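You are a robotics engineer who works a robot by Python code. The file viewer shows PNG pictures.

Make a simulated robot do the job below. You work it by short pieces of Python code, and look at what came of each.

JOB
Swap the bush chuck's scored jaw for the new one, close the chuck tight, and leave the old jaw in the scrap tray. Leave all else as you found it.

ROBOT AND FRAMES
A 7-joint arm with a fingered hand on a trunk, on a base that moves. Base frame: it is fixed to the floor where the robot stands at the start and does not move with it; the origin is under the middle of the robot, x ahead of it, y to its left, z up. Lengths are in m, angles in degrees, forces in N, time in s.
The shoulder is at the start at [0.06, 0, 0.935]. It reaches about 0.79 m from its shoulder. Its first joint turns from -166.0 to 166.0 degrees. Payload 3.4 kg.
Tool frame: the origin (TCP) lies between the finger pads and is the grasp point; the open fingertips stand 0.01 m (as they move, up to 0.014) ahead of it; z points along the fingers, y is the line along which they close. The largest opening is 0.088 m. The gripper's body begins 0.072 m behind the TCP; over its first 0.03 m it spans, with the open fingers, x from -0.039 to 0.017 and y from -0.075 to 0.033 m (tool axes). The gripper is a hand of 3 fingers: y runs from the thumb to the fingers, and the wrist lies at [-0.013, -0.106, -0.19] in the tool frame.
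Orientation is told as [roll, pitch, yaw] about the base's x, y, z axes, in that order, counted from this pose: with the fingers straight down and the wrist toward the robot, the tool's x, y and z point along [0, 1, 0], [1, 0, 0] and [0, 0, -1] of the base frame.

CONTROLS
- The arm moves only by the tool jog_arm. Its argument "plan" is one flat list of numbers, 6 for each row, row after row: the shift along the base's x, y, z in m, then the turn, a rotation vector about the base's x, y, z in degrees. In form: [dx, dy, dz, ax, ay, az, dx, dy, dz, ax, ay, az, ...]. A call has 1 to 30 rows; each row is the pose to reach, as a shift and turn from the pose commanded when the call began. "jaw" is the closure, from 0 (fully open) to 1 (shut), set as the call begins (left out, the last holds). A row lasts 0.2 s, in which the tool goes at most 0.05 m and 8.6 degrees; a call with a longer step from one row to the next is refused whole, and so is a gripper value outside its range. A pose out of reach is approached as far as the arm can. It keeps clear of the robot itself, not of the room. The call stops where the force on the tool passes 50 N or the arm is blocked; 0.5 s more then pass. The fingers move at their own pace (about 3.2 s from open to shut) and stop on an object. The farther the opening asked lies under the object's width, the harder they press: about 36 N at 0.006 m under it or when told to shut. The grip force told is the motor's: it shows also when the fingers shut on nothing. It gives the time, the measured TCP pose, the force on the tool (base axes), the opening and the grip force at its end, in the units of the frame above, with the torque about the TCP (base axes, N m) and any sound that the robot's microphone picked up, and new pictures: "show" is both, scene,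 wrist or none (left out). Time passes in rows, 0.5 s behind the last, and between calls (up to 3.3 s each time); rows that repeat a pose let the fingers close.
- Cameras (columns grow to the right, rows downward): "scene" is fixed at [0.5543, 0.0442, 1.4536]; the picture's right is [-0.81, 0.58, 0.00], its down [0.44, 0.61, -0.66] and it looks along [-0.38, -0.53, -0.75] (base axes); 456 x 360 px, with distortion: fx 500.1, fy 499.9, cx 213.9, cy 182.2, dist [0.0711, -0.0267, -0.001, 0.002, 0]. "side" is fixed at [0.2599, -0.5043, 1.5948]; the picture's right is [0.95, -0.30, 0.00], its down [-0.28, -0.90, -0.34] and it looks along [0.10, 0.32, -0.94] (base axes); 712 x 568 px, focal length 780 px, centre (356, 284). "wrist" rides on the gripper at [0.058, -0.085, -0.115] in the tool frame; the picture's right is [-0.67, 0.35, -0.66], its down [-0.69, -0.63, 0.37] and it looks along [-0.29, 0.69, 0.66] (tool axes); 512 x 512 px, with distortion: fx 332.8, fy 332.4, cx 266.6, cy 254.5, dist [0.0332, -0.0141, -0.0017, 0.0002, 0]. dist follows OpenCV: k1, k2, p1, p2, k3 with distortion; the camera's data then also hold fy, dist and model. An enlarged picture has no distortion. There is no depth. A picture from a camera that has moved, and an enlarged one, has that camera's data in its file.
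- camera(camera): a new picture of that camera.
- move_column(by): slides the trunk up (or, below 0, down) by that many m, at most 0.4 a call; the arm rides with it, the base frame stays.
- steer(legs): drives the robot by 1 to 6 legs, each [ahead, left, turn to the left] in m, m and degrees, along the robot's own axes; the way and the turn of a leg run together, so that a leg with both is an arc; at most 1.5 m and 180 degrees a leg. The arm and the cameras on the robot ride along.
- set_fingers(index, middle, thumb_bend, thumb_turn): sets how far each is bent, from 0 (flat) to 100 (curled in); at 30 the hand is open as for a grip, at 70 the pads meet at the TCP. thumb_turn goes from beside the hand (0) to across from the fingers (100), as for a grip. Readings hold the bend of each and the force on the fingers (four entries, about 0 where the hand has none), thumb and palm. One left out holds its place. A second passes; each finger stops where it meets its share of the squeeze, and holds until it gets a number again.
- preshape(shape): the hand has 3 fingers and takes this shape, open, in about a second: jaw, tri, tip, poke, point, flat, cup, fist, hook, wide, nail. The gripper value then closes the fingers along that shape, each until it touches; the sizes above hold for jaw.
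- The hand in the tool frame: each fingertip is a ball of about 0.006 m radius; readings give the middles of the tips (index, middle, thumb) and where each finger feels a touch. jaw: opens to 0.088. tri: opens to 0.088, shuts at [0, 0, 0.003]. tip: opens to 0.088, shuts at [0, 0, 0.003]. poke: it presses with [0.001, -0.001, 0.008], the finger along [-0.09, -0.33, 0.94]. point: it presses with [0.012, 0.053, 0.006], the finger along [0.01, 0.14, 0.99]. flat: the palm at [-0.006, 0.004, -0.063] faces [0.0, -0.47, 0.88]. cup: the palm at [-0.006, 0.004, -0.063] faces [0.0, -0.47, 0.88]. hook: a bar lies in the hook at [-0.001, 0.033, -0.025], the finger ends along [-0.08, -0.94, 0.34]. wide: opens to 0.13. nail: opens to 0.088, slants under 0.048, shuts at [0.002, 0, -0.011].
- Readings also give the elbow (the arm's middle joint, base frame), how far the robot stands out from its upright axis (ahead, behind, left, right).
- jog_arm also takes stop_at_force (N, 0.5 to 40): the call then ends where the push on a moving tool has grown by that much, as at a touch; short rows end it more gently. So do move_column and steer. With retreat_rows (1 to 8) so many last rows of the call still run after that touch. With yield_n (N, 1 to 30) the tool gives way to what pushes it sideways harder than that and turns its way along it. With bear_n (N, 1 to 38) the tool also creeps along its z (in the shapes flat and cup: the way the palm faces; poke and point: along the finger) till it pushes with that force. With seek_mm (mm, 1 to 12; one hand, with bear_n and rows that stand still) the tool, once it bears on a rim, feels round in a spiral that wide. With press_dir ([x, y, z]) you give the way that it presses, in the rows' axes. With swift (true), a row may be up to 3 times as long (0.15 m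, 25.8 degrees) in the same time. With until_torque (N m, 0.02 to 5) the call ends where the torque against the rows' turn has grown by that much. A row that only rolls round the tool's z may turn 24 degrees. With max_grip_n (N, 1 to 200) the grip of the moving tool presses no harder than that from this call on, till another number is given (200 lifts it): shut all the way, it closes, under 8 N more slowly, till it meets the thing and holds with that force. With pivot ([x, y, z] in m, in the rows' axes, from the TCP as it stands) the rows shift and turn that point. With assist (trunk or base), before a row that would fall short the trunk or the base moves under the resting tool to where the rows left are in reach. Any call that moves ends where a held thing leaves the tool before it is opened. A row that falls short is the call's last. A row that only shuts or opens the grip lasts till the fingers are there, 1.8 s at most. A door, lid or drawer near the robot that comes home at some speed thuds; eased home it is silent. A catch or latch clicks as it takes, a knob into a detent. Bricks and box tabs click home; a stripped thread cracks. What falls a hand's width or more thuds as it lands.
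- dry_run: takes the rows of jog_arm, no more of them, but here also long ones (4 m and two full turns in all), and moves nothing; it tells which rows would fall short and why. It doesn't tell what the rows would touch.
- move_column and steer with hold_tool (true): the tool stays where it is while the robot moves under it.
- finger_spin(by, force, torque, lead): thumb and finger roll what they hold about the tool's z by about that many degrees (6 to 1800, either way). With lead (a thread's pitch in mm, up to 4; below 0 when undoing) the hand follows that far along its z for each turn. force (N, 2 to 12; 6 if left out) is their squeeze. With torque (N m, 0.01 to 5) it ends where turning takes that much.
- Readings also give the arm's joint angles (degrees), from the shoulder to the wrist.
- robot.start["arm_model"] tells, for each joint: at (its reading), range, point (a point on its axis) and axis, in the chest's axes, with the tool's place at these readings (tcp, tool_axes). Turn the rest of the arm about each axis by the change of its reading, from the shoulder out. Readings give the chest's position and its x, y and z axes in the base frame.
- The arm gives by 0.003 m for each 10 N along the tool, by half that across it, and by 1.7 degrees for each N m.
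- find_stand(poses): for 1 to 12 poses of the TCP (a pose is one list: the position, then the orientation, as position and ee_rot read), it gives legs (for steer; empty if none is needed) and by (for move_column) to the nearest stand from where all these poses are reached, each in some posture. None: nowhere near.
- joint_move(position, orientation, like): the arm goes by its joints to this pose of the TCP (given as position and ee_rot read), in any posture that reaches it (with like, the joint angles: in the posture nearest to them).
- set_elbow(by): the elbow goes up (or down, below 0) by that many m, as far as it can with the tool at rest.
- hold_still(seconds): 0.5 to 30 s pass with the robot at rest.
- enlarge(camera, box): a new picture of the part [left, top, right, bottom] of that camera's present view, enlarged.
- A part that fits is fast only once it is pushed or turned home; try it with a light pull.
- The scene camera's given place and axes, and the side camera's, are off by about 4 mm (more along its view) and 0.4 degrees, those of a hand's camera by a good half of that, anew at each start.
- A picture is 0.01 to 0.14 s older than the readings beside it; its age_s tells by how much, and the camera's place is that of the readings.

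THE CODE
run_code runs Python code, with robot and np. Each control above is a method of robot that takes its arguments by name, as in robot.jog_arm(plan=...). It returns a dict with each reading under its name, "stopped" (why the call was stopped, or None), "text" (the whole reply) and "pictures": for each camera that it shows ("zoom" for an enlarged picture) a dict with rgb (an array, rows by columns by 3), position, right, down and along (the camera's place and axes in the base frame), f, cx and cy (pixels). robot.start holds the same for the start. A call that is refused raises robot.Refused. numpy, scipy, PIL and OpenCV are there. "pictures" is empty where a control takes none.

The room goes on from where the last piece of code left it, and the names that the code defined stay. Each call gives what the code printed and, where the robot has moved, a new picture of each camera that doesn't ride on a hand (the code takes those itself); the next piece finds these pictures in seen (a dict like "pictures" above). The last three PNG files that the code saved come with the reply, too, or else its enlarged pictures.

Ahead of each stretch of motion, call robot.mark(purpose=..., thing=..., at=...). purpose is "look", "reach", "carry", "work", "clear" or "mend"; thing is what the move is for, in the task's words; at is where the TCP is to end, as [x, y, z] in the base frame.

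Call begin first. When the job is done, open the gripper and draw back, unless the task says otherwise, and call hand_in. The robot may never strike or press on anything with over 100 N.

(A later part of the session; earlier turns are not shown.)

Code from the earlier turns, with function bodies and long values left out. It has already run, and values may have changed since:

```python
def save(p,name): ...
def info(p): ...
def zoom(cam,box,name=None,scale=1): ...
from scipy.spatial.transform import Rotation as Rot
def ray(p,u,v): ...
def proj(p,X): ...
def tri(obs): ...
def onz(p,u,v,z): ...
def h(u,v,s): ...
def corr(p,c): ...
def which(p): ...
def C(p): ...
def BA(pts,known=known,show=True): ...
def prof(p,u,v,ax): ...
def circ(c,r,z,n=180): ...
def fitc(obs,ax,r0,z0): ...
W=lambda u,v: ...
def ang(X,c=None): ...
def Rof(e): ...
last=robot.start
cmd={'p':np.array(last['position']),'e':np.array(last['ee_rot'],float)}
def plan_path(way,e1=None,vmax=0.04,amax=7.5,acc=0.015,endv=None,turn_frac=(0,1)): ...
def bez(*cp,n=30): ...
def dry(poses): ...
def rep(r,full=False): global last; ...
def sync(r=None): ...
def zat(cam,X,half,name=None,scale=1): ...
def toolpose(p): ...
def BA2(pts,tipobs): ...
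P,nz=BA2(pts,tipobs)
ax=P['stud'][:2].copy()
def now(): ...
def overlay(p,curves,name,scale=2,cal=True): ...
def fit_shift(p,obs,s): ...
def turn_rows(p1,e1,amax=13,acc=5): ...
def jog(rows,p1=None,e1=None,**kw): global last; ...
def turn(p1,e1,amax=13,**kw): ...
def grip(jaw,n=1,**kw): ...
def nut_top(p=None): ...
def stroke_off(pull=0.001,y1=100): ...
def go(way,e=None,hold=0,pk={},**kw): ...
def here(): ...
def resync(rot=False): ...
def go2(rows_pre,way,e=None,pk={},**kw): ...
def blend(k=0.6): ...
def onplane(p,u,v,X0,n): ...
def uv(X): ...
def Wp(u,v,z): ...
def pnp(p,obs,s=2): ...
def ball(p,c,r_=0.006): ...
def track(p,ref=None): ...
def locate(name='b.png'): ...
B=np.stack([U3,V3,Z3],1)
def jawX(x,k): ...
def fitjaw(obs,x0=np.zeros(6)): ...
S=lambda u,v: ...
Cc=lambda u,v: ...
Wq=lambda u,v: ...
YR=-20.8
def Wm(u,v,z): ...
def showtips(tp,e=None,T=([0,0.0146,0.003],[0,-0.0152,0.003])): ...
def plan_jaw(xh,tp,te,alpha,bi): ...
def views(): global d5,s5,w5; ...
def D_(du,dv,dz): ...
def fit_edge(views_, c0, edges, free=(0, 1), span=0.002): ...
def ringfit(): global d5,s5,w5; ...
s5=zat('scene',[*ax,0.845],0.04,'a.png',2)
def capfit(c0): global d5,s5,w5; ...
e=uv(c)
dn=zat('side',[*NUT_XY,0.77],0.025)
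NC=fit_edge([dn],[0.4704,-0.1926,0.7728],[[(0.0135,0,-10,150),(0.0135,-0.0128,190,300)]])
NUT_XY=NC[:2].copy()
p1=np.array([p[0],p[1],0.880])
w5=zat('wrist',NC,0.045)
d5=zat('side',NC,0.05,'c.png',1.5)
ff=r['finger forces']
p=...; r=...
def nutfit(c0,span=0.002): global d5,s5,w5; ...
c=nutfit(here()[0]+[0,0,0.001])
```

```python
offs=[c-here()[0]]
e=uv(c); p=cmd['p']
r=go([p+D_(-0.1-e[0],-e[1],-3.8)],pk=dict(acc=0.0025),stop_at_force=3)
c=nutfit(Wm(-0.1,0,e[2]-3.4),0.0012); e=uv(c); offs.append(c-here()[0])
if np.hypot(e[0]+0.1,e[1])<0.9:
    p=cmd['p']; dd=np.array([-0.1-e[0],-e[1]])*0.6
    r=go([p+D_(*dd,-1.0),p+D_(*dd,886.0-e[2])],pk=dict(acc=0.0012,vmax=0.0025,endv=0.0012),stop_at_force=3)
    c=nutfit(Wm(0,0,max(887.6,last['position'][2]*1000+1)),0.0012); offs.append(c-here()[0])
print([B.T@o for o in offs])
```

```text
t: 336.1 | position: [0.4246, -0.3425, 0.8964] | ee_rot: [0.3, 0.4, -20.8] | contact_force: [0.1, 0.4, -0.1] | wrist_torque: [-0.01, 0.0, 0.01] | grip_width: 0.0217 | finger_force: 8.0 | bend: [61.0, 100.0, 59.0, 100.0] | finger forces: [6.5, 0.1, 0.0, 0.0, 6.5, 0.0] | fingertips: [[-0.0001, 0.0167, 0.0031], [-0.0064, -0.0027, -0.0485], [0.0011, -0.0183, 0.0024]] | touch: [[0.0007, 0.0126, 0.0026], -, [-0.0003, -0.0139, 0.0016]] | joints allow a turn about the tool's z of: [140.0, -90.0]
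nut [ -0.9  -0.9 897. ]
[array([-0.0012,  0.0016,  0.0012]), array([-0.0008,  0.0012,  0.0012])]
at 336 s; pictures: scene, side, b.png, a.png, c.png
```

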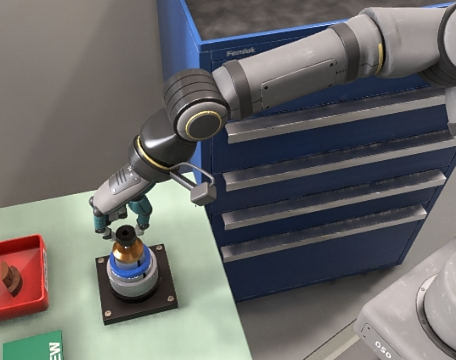

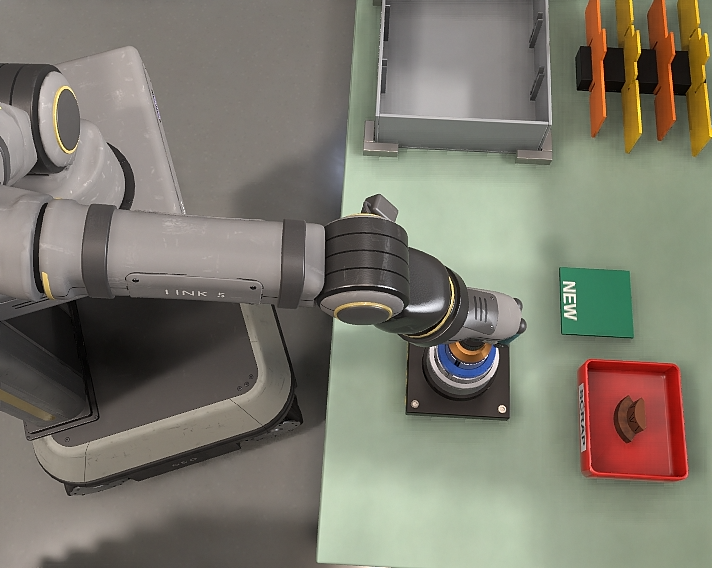

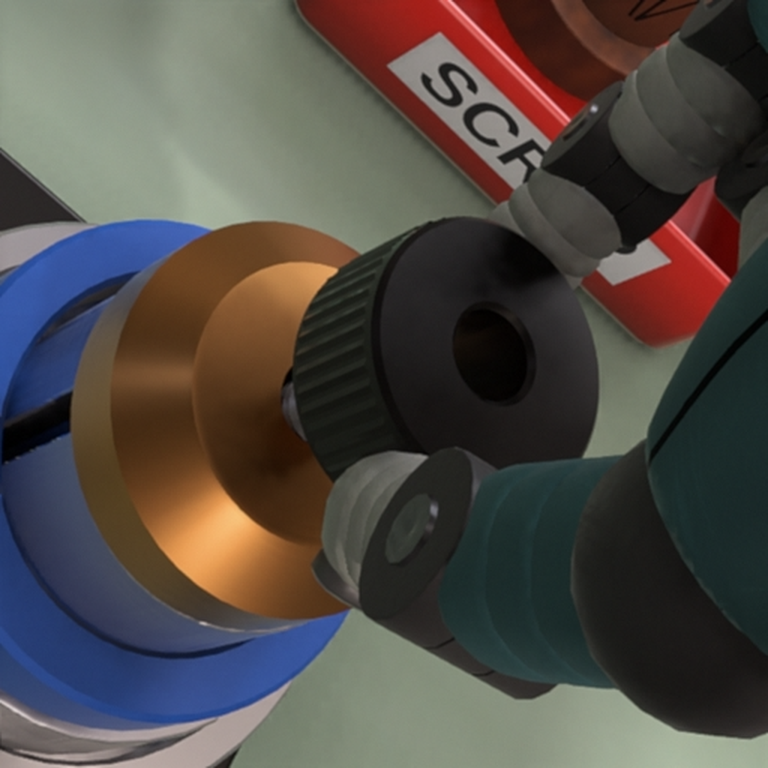

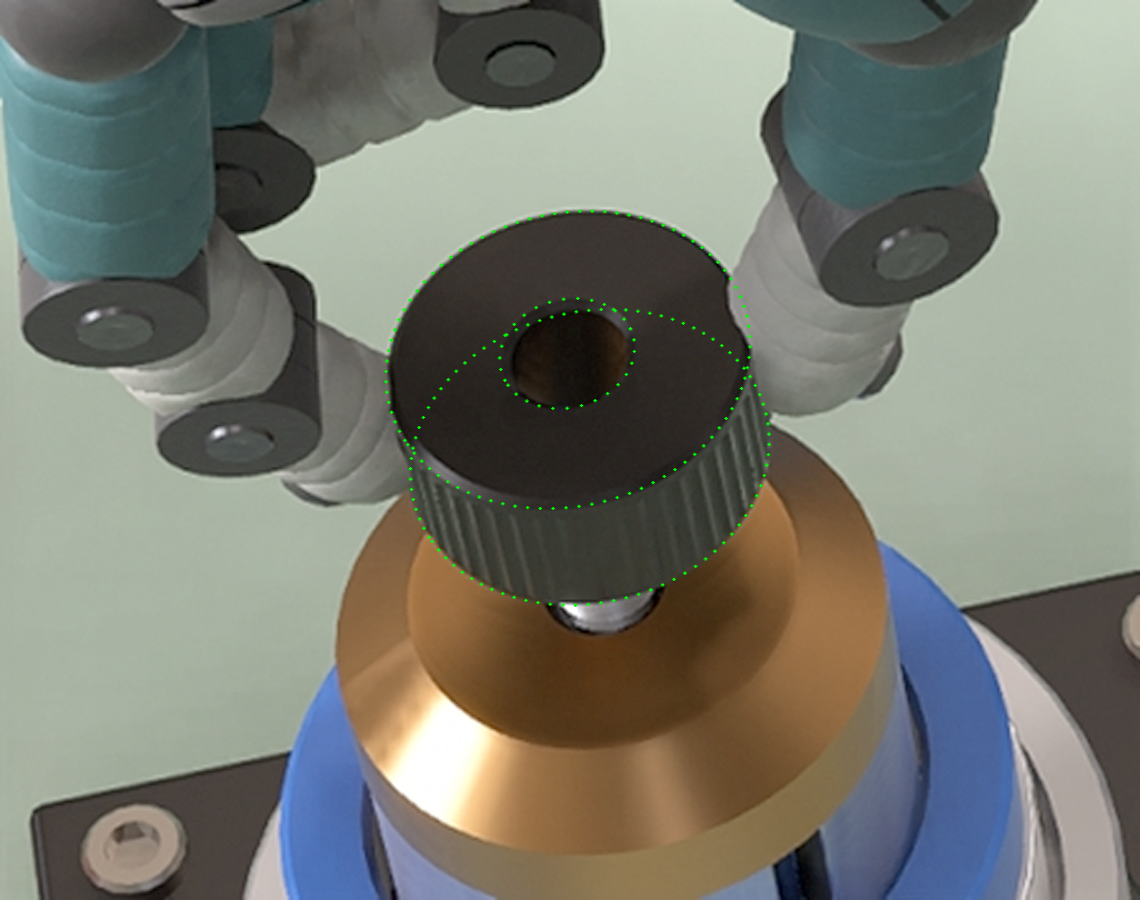

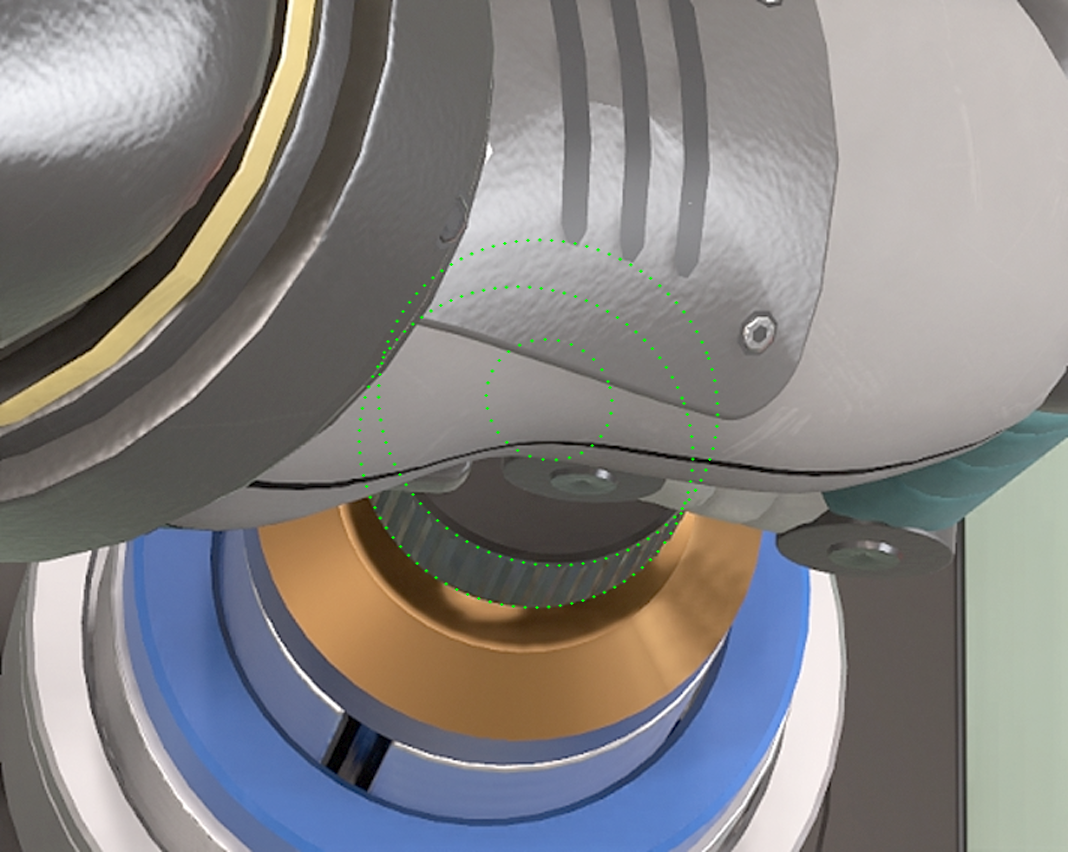

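```python
print(cmd, c, uv(c))
print(last['text'] if isinstance(last,dict) and 'text' in last else last)
```

```text
{'p': array([ 0.4257, -0.3416,  0.8967]), 'e': array([  0. ,   0. , -20.8])} [ 0.4242 -0.3404  0.897 ] [ -0.9  -0.9 897. ]
t: 336.1
position: [0.4246, -0.3425, 0.8964]
ee_rot: [0.3, 0.4, -20.8]
contact_force: [0.1, 0.4, -0.1]
wrist_torque: [-0.01, 0.0, 0.01]
grip_width: 0.0217
finger_force: 8.0
shape: tip
bend: [61.0, 100.0, 59.0, 100.0]
finger forces: [6.5, 0.1, 0.0, 0.0, 6.5, 0.0]
fingertips: [[-0.0001, 0.0167, 0.0031], [-0.0064, -0.0027, -0.0485], [0.0011, -0.0183, 0.0024]]
touch: [[0.0007, 0.0126, 0.0026], -, [-0.0003, -0.0139, 0.0016]]
joint angles: [-71.0, -45.4, -96.4, 97.6, -48.4, 43.6, 4.3]
elbow: [0.0373, -0.2005, 1.1148]
joints allow a turn about the tool's z of: [140.0, -90.0]
trunk travel left (down, up): [-0.41, 0.18]
robot x, y, heading: [0.0019, -0.0085, 0.1]
stands out: [0.459, 0.245, 0.248, 0.367]
chest position: [0.0038, -0.0092, 0.9366]
chest axes: [[1.0, 0.0018, 0.0006], [-0.0018, 1.0, 0.0002], [-0.0006, -0.0002, 1.0]]
at 336 s; pictures: none, as the robot has not moved
```

```python
c=nutfit(c); print(now())
```

```text
nut [ -1.1   2.1 901.2]
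(array([ 0.4245, -0.341 ,  0.8953]), array([  0.2411,   0.4283, -20.9652]))
at 336 s; pictures: b.png, a.png, c.png
```

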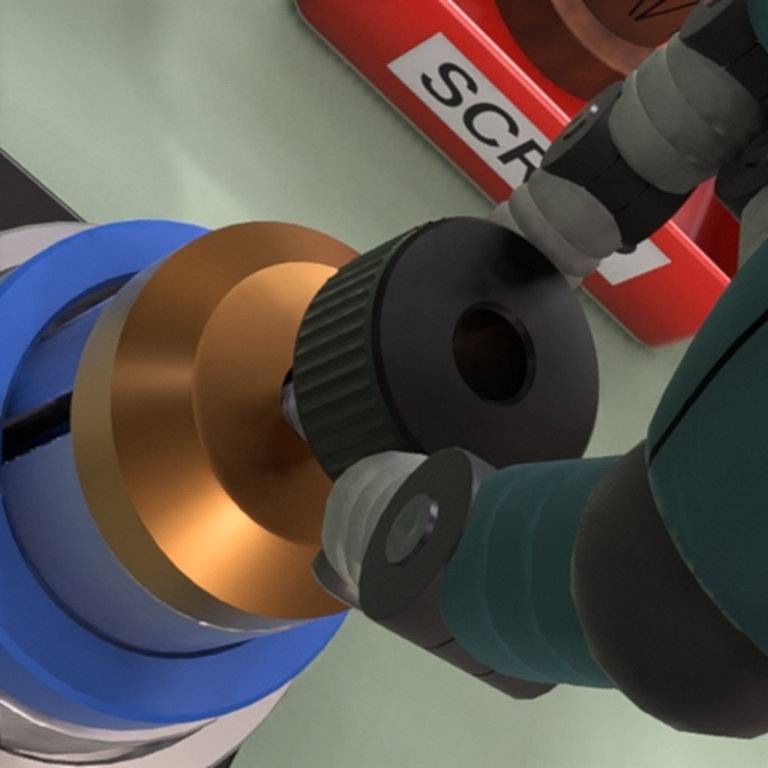

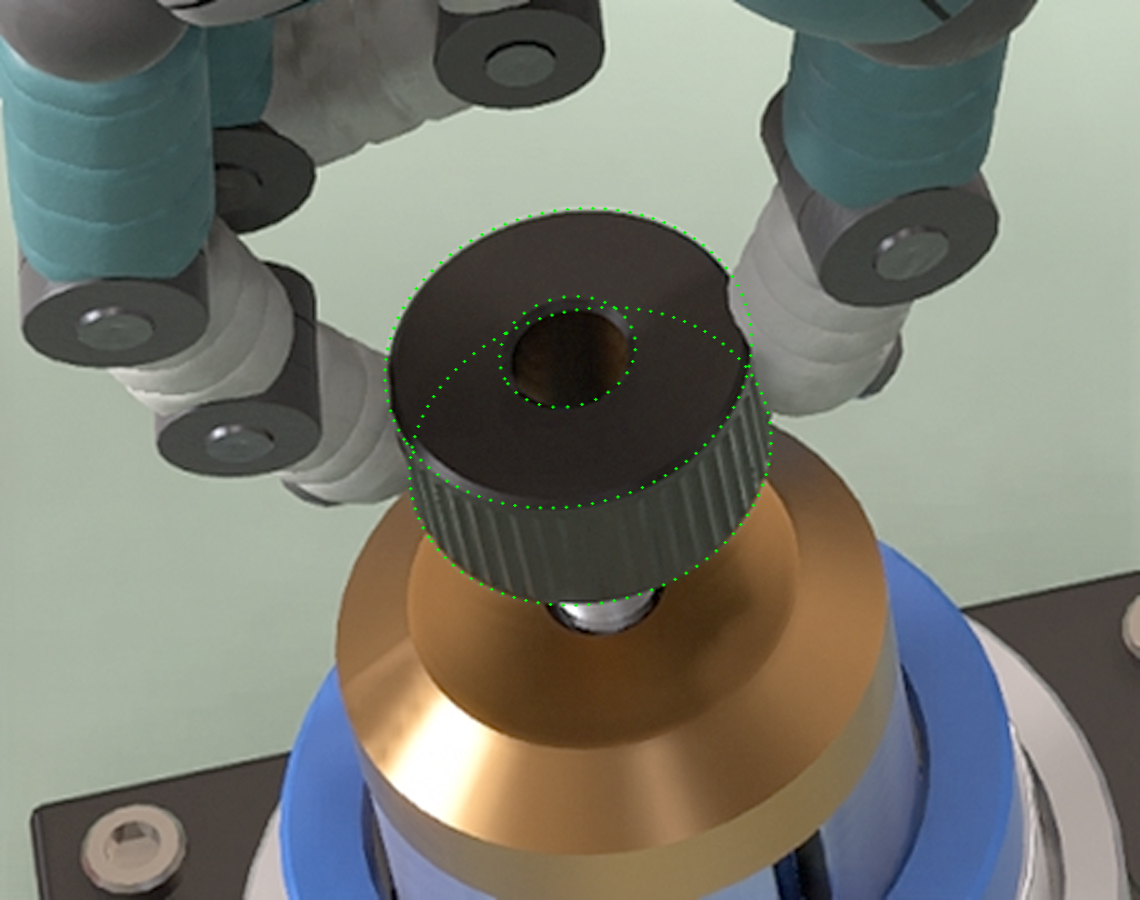

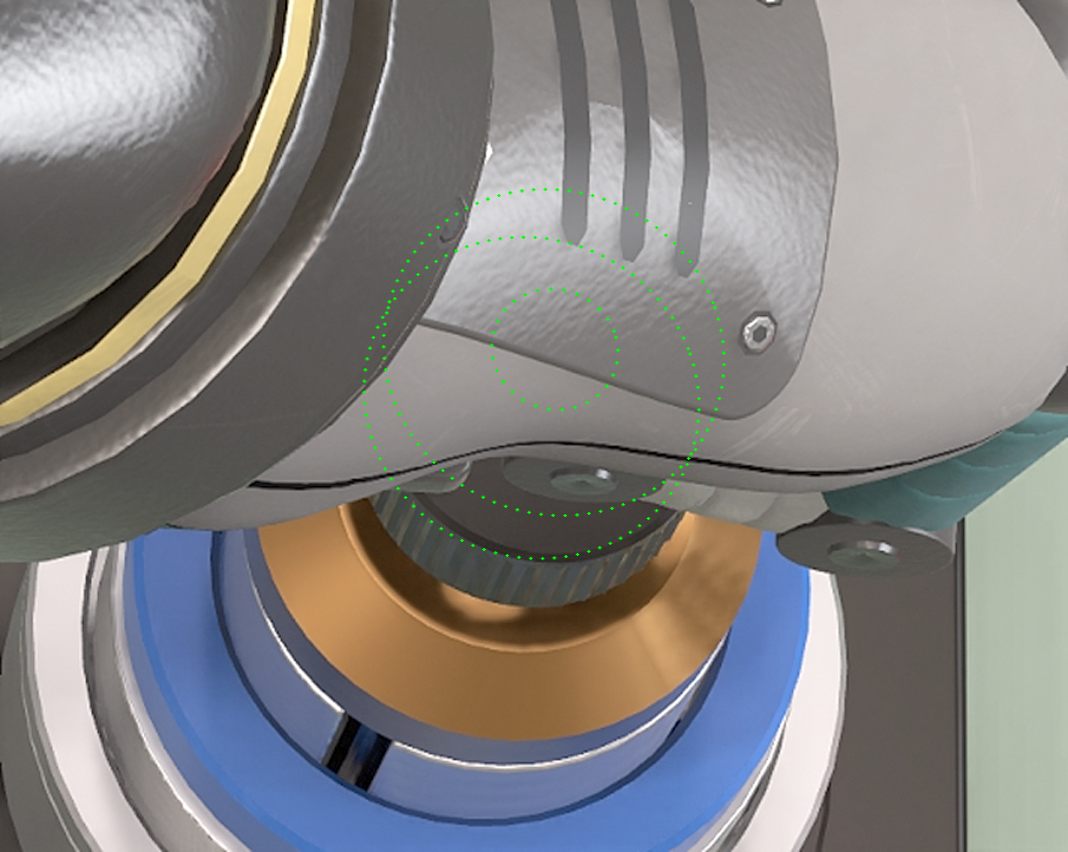

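```python
c=Wm(-0.9,-0.9,897.0)
c=fit_edge([s5,d5],c,[[(0.0135,0,200,310),(0.0135,-0.0128,20,120)],[(0.0135,-0.0128,210,290)]],free=(0,1,2),span=0.0007)
cv=[circ(c,.0135,c[2]),circ(c,.005,c[2]+.0006,60),circ(c,.0135,c[2]-.0128)]
overlay(s5,cv,'a.png',2.5); overlay(d5,cv,'c.png',1.5); print(uv(c))
```

```text
[ -0.9  -0.9 897. ]
at 336 s; pictures: a.png, c.png
```

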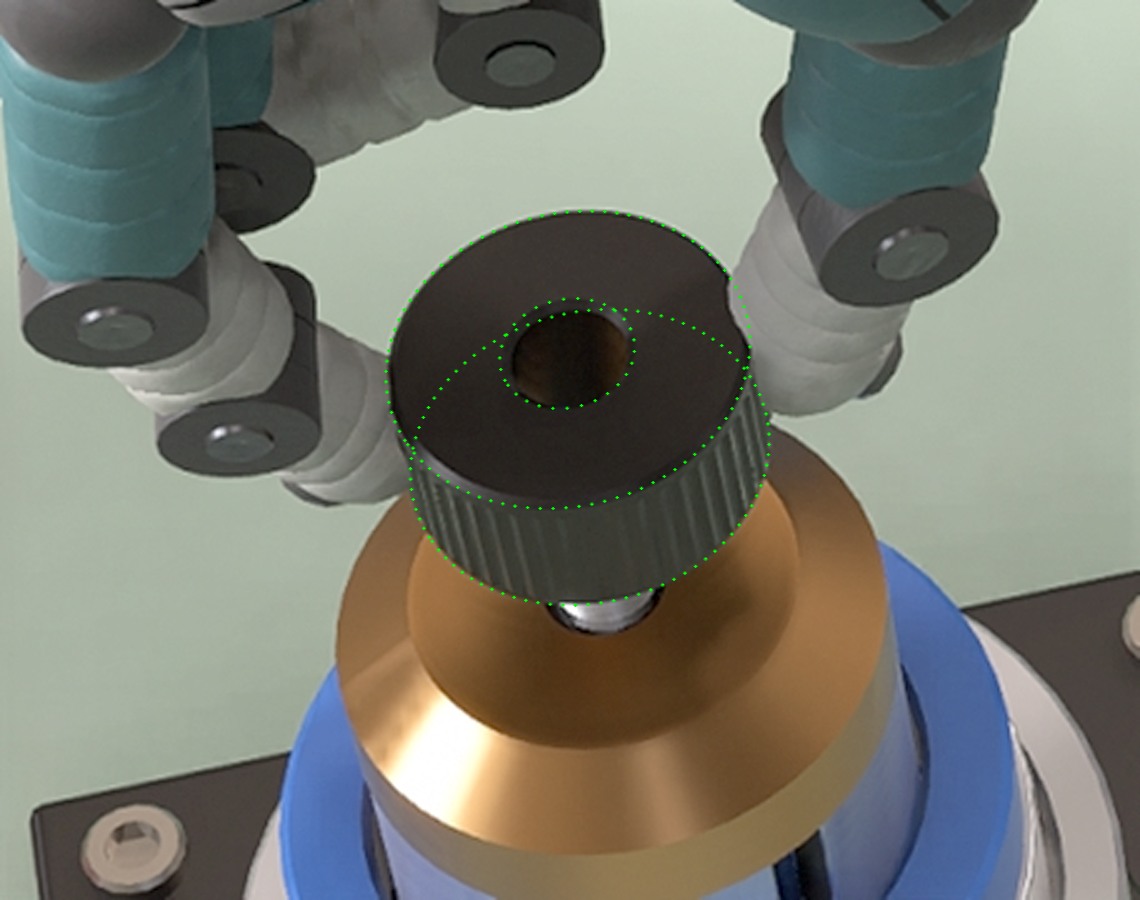

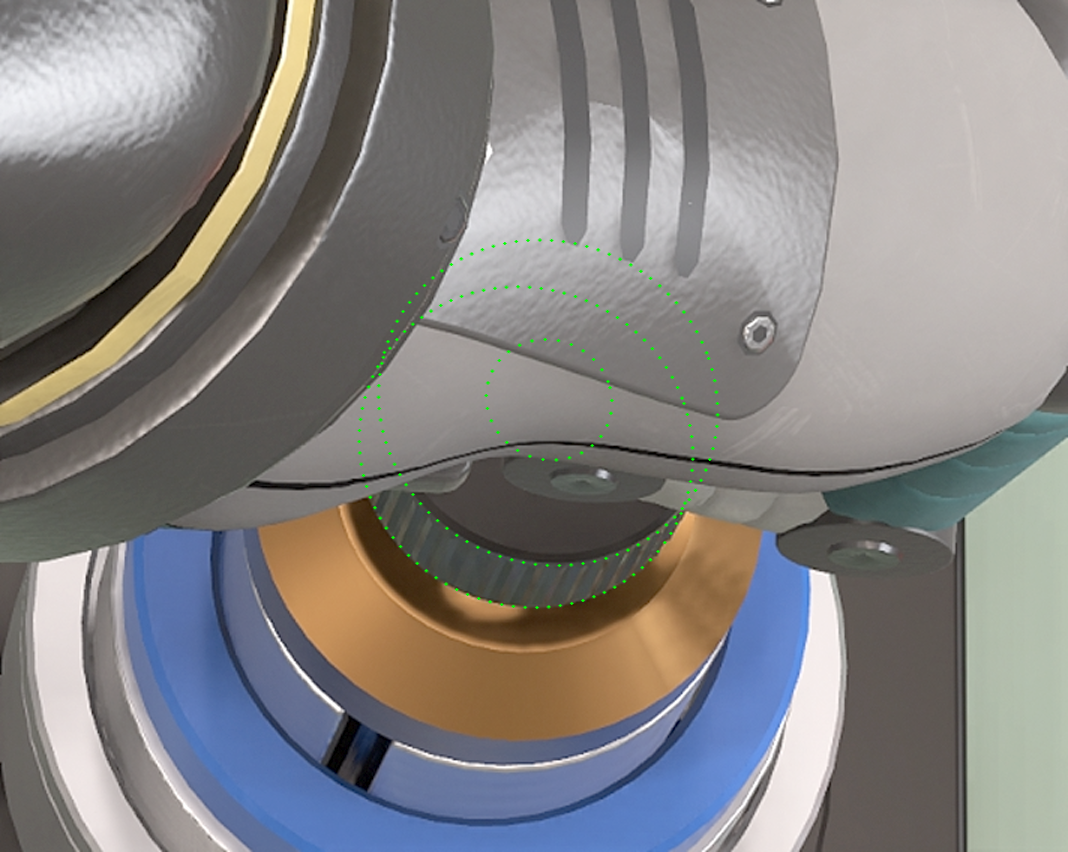

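```python
p0=cmd['p'].copy()
tgt=p0+D_(0.75,0.85,-10.0)
robot.mark(purpose='carry',thing='knurled nut onto the chuck stud',at=[float(x) for x in tgt])
rows=[np.r_[D_(0.75,0.85,-z),0,0,0] for z in (0.2,0.8,1.8,3,4.5,6,7.5,8.5,9.3,10.0)]
r=jog(rows,tgt,None,stop_at_force=3); rep(r)
def nutfit2(c0,span=0.0012):
    return nutfit(c0,span)
dz=np.array(r['position'])[2]-0.8962
c=nutfit(Wm(-0.1,0,897.0+dz*1000),0.0012)
```

```text
t: 338.3 | position: [0.426, -0.3426, 0.8878] | ee_rot: [0.3, 0.4, -20.8] | contact_force: [-0.8, 0.2, -0.1] | wrist_torque: [-0.02, 0.0, 0.0] | grip_width: 0.0221 | finger_force: 7.8 | bend: [61.0, 100.0, 58.0, 100.0] | finger forces: [6.5, 0.0, 0.1, 0.1, 7.9, 0.0] | fingertips: [[0.0, 0.0148, 0.0029], [-0.0063, -0.0021, -0.05], [0.0012, -0.0193, 0.0021]] | touch: [[-0.0004, 0.0121, 0.0025], -, [-0.0002, -0.0135, 0.001]] | joints allow a turn about the tool's z of: [140.0, -90.0]
nut [ -0.   -0.1 887.9]
at 338 s; pictures: scene, side, b.png, a.png, c.png
```

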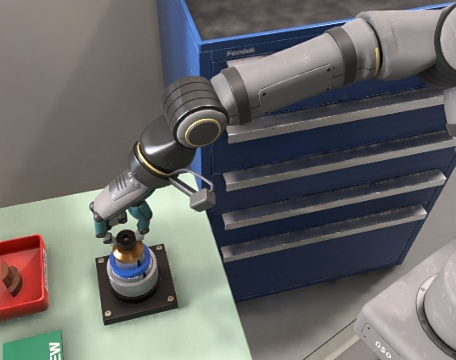

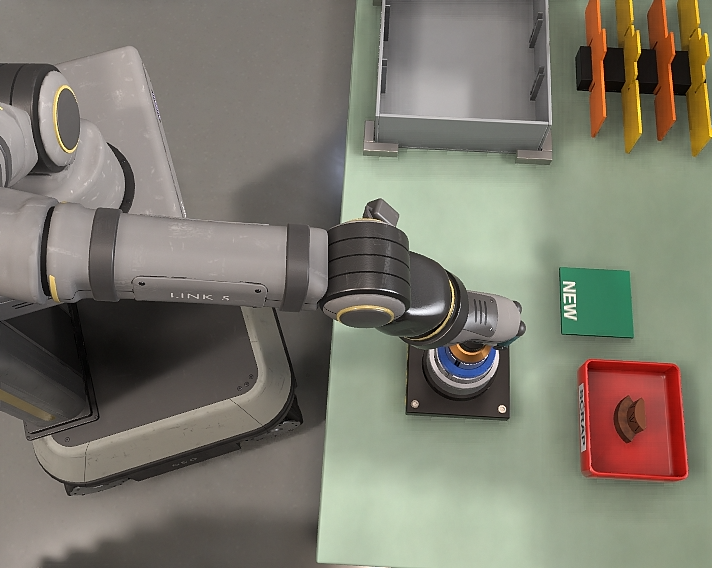

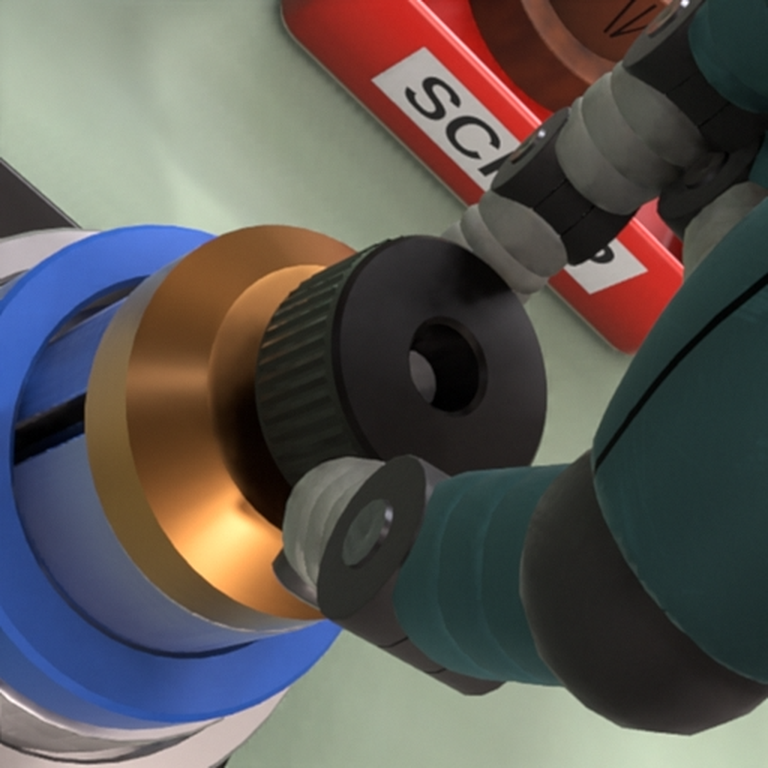

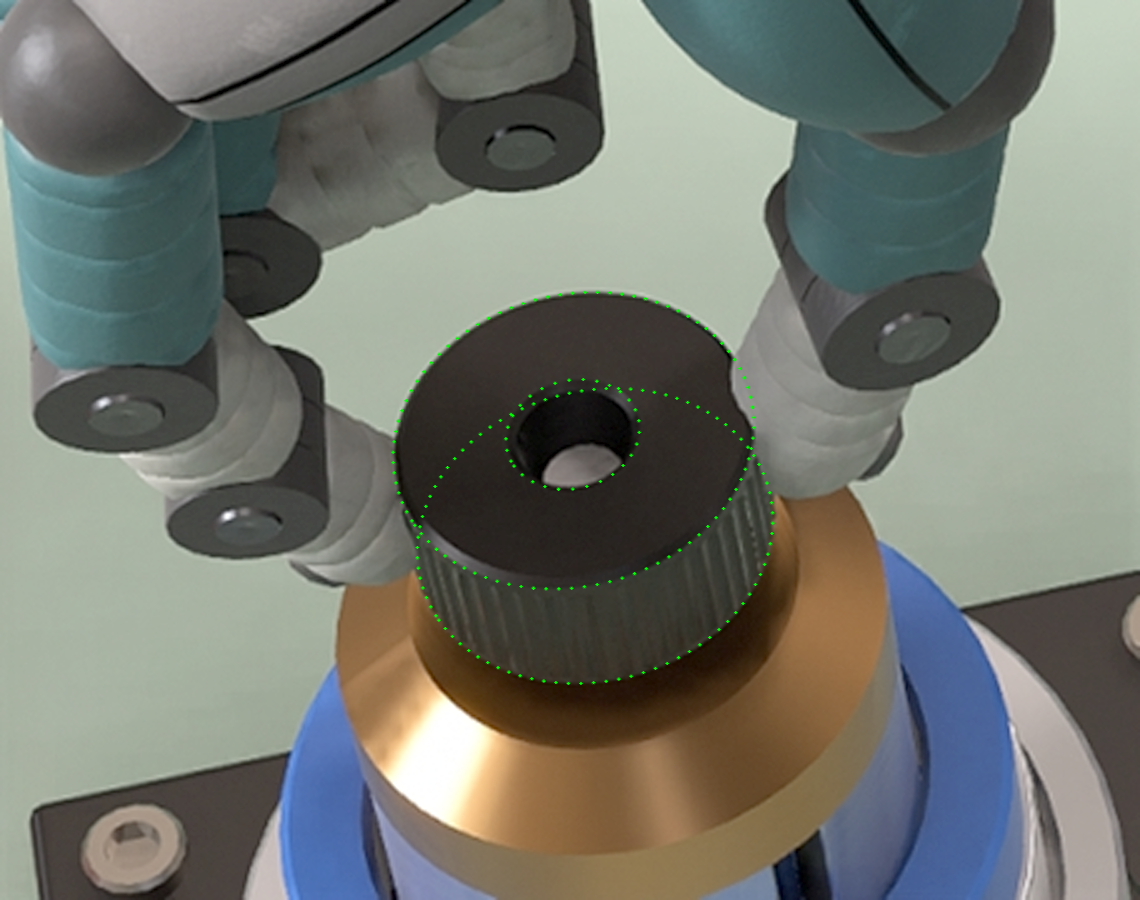

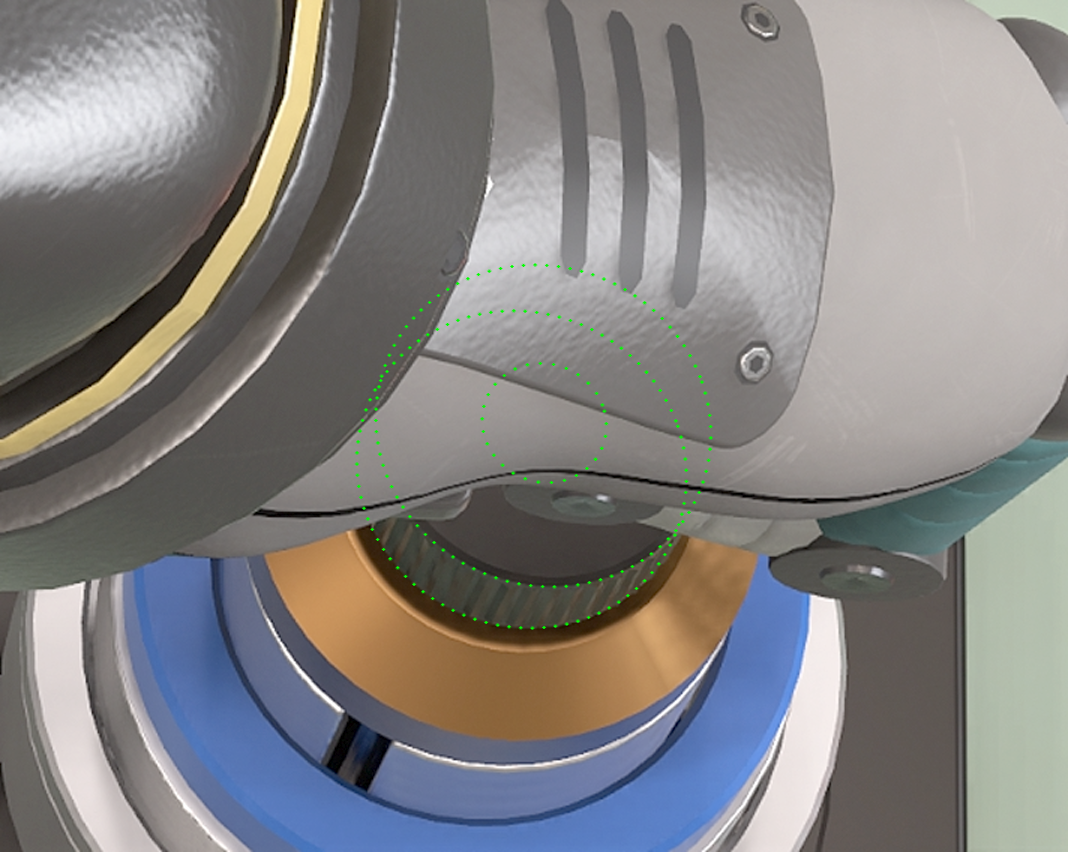

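```python
print(uv(cmd['p']),uv(here()[0]))
def stroke_rows(d0,yaw1,dz,amax=12):
    rows=turn_rows(cmd['p']+np.array([0,0,dz]),[0,0,yaw1],amax)
    for r_ in rows:
        r_[:3]+=Rot.from_rotvec(r_[3:],degrees=True).apply(d0)-d0
    return rows
d0=D_(1.2,-1.4,0)
rows=stroke_rows(d0,-148,-0.0014)
print(robot.dry_run(plan=[float(x) for x in rows.ravel()])['text'])
p1=cmd['p']+rows[-1,:3]
robot.mark(purpose='work',thing='screw the knurled nut down to close the chuck',at=[float(x) for x in p1])
r=jog(rows,p1,[0,0,-148]); rep(r,True)
print(nut_top(), uv(cmd['p']), uv(here()[0]))
s=zat('scene',[*ax,0.88],0.04,'a.png',2); w=zat('wrist',[*ax,0.88],0.04,'b.png',1.2); d=zat('side',[*ax,0.88],0.04,'c.png',1.2)
```

```text
[  1.6  -0.6 886.7] [  1.1  -1.7 887.5]
every row is in reach
fingertips at the last pose, as now bent (base frame): [[0.411, -0.348, 0.882], [0.422, -0.333, 0.935], [0.441, -0.33, 0.883]]
t: 341.2
position: [0.4248, -0.3403, 0.8869]
ee_rot: [0.4, 0.2, -147.9]
contact_force: [-2.6, 2.9, 0.8]
wrist_torque: [0.01, 0.01, 0.03]
grip_width: 0.0187
finger_force: 8.0
shape: tip
bend: [60.0, 100.0, 60.0, 100.0]
finger forces: [7.7, 0.0, 0.1, 0.0, 7.0, 0.0]
fingertips: [[0.0001, 0.0155, 0.0039], [-0.0063, -0.0021, -0.05], [-0.0007, -0.0179, 0.0017]]
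touch: [[0.0004, 0.012, 0.0039], -, [-0.0013, -0.0145, 0.0021]]
joint angles: [-126.1, -50.9, -133.3, 57.6, -62.6, 107.9, 129.5]
elbow: [0.2093, -0.1694, 1.0833]
joints allow a turn about the tool's z of: [10.0, -220.0]
trunk travel left (down, up): [-0.41, 0.18]
robot x, y, heading: [0.0019, -0.0085, 0.1]
stands out: [0.556, 0.245, 0.248, 0.364]
chest position: [0.0038, -0.0087, 0.9364]
chest axes: [[1.0, 0.0018, 0.0005], [-0.0018, 1.0, -0.0003], [-0.0005, 0.0003, 1.0]]
(np.float64(0.8939999999999985), 7) [ -1.4   0.6 885.3] [ -0.3  -0.1 886.5]
at 341 s; pictures: scene, side, a.png, b.png, c.png
```

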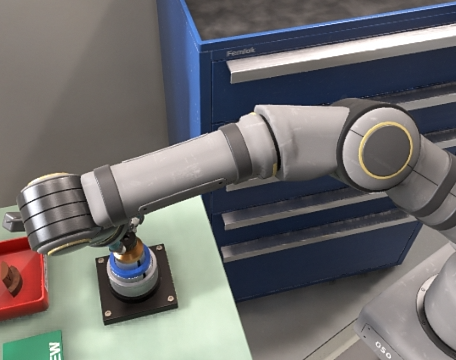

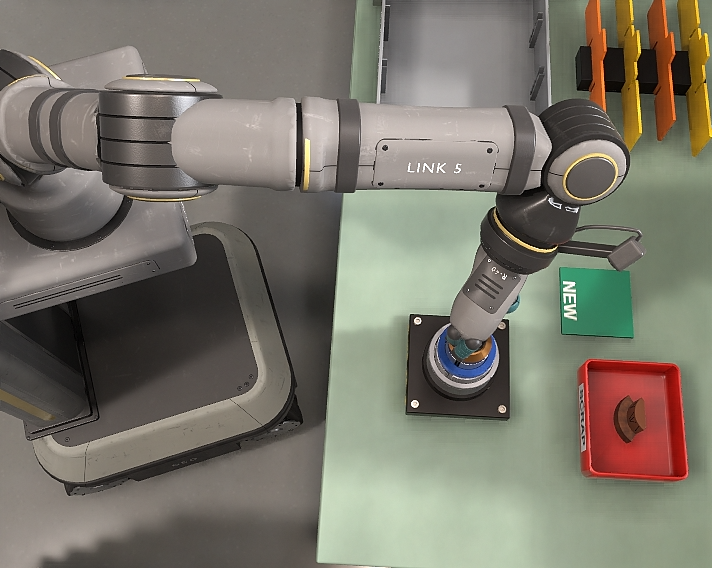

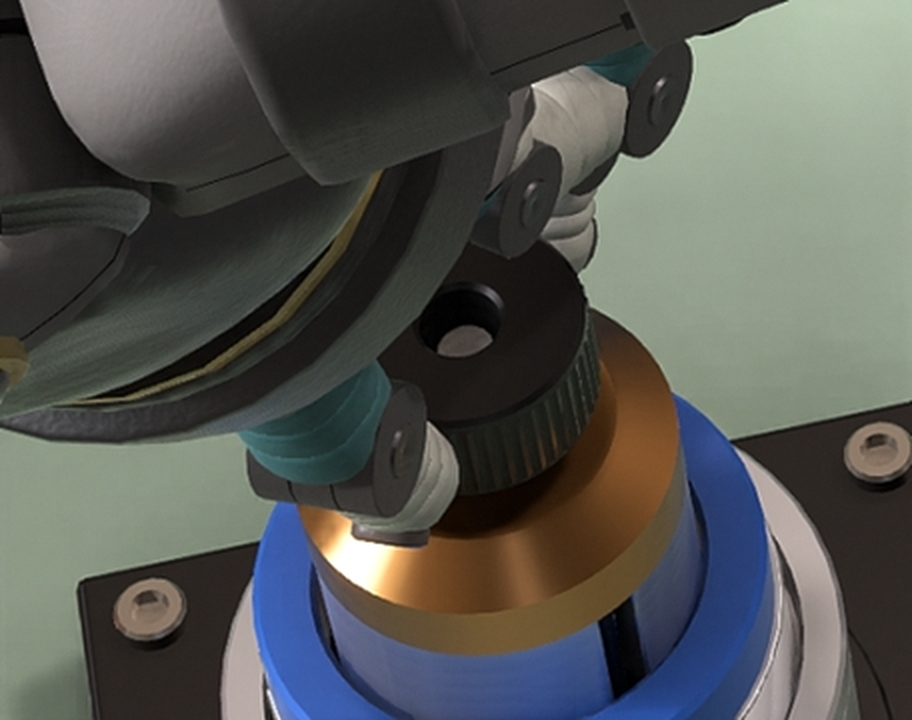

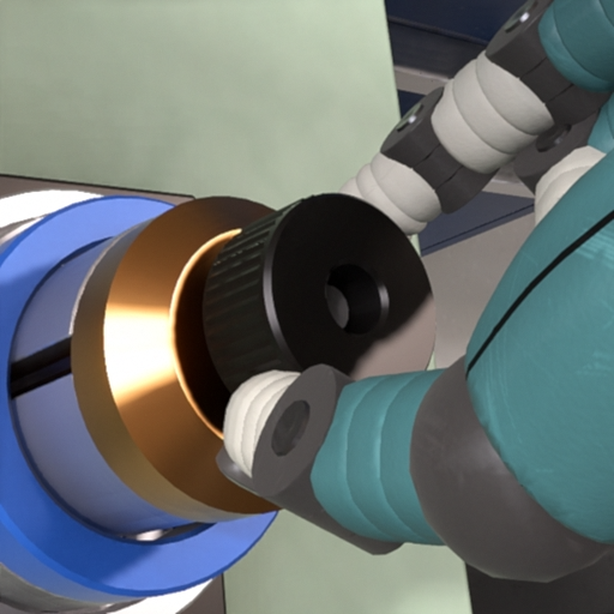

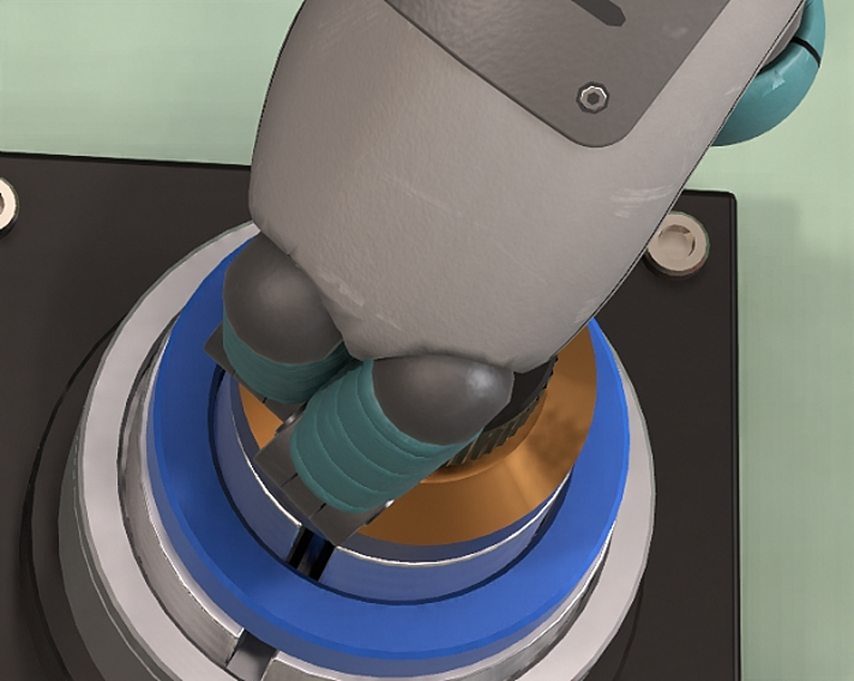

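```python
s6=zat('scene',[*ax,0.885],0.035)
for pic in (s5,s6):
    cc=fit_edge([pic],Wm(0,-0.1,887.5),[[(0.0135,-0.0128,90,140)]],free=(2,),span=0.001); print(uv(cc))
cv=[circ(cc,.0135,cc[2]),circ(cc,.005,cc[2]+.0006,60),circ(cc,.0135,cc[2]-.0128)]
overlay(s6,cv,'a.png',2.5)
```

```text
[  0.   -0.1 887.7]
[  0.   -0.1 887.4]
at 341 s; pictures: a.png
```

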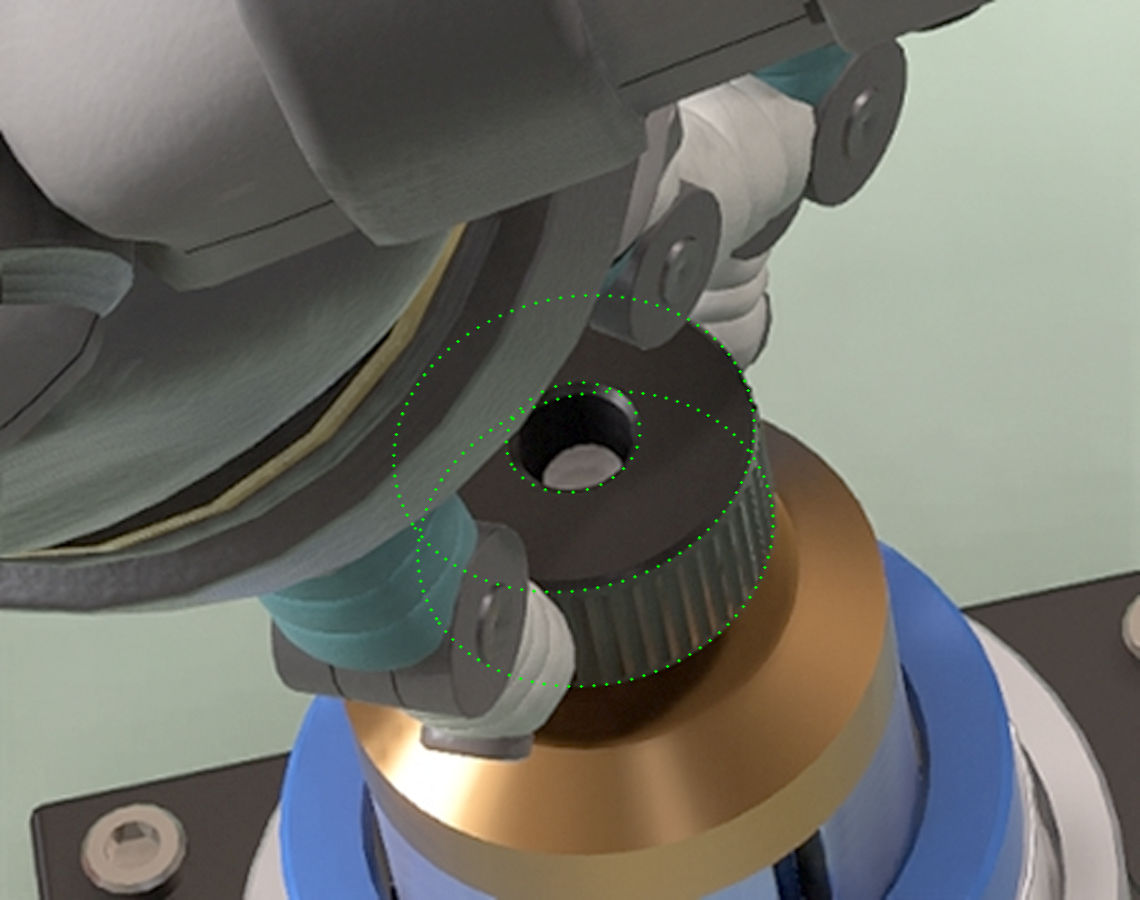

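```python
def back_stroke(z,u=0.5,v=1.0,yaw=30):
    r=turn(Wm(u,v,z),[0,0,yaw],amax=13,jaw=0.56); return r
def brief(r,tag=''):
    print(tag,'t',r['t'],'uv',uv(np.array(r['position'])),'yaw',r['ee_rot'][2],'F',r['contact_force'],'T',r['wrist_torque'],'w',r['grip_width'],'stop',r['stopped'])
    for l in r['text'].split('\n'):
        if l.startswith(('touch','sound','finger forces','heard')): print('    ',l)
robot.mark(purpose='work',thing='screw the knurled nut down to close the chuck',at=[float(ax[0]),float(ax[1]),0.884])
r=back_stroke(883.8); brief(r,'back'); print(nut_top())
r=grip(1.0,max_grip_n=8); brief(r,'grip')
w=zat('wrist',[*ax,0.88],0.04,'b.png',1.2); s=zat('scene',[*ax,0.88],0.04,'a.png',2)
```

```text
back t 345.3 uv [ -0.5  -0.3 881.8] yaw 30.1 F [0.0, -0.8, -0.1] T [0.02, -0.02, -0.04] w 0.0399 stop None
     finger forces: [0.0, 0.1, 0.1, 0.1, 0.0, 0.0]
(np.float64(0.8875999999999992), 32)
grip t 347.1 uv [ -0.6  -0.5 881.6] yaw 29.9 F [-0.6, -0.1, 0.2] T [-0.03, -0.04, 0.01] w 0.0238 stop None
     finger forces: [5.9, 0.0, 0.1, 0.1, 6.7, 0.0]
     touch: [[0.0003, 0.0128, 0.003], -, [0.0001, -0.0145, 0.0021]]
at 347 s; pictures: scene, side, b.png, a.png
```

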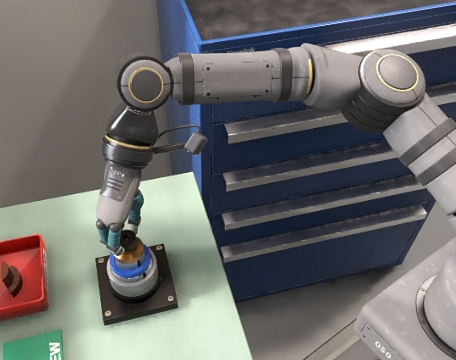

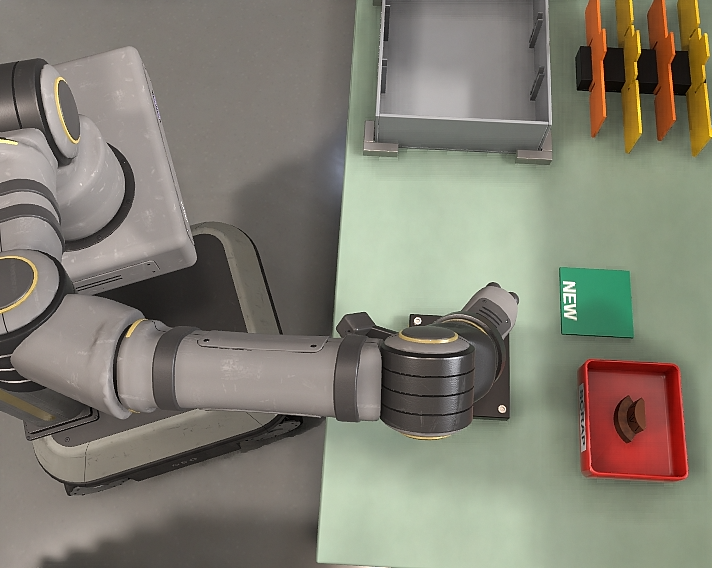

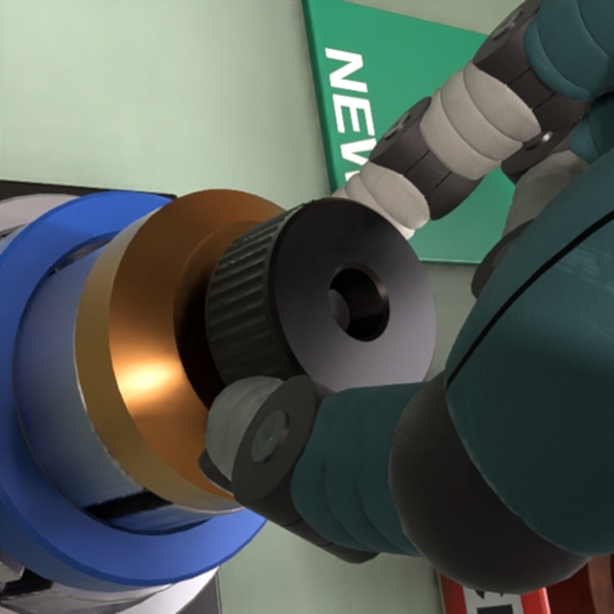

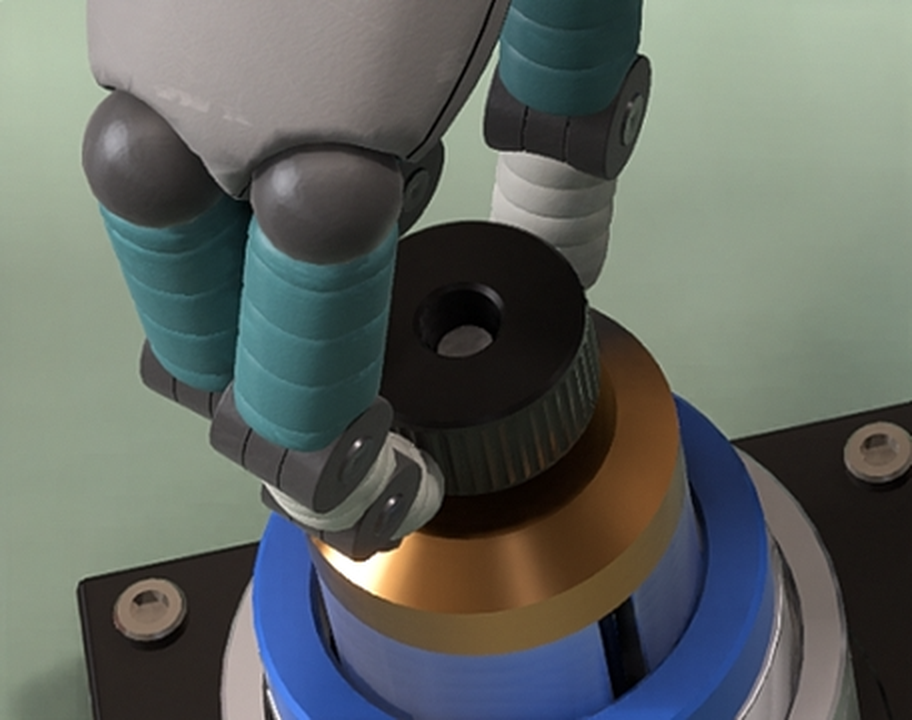

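```python
def nut_low():
    s_=zat('scene',[*ax,0.885],0.035)
    best=None
    cc=fit_edge([s_],Wm(0,-0.1,nz*1000-0.5),[[(0.0135,-0.0128,90,140)]],free=(2,),span=0.001)
    return cc[2]
nz=0.8876
r=turn(cmd['p']+D_(-0.6,0.2,-0.8),[0,0,-148],amax=12,bear_n=2); brief(r,'cw'); print(r['text'])
print(nut_low())
w=zat('wrist',[*ax,0.88],0.04,'b.png',1.2); s=zat('scene',[*ax,0.88],0.04,'a.png',2)
```

```text
cw t 351.1 uv [ -1.    2.4 882.4] yaw -148.1 F [-0.3, -2.5, 2.3] T [-0.05, 0.01, 0.01] w 0.0231 stop None
     finger forces: [7.3, 0.1, 0.0, 0.0, 5.8, 0.0]
     touch: [[0.0003, 0.013, 0.0024], -, [0.0014, -0.0136, 0.002]]
t: 351.1
position: [0.4253, -0.3373, 0.8824]
ee_rot: [0.3, 0.3, -148.1]
contact_force: [-0.3, -2.5, 2.3]
wrist_torque: [-0.05, 0.01, 0.01]
grip_width: 0.0231
finger_force: 8.6
shape: tip
bend: [60.0, 100.0, 60.0, 100.0]
finger forces: [7.3, 0.1, 0.0, 0.0, 5.8, 0.0]
fingertips: [[0.0002, 0.0169, 0.0036], [-0.0063, -0.0023, -0.0487], [0.0003, -0.017, 0.0017]]
touch: [[0.0003, 0.013, 0.0024], -, [0.0014, -0.0136, 0.002]]
joint angles: [-129.2, -48.8, -140.8, 58.3, -57.2, 105.1, 128.7]
elbow: [0.2156, -0.1607, 1.0867]
joints allow a turn about the tool's z of: [10.0, -220.0]
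trunk travel left (down, up): [-0.41, 0.18]
robot x, y, heading: [0.0019, -0.0085, 0.1]
stands out: [0.557, 0.245, 0.248, 0.363]
chest position: [0.004, -0.0092, 0.9363]
chest axes: [[1.0, 0.0018, 0.0004], [-0.0018, 1.0, 0.0002], [-0.0004, -0.0002, 1.0]]
0.8867374389648436
at 351 s; pictures: scene, side, b.png, a.png
```

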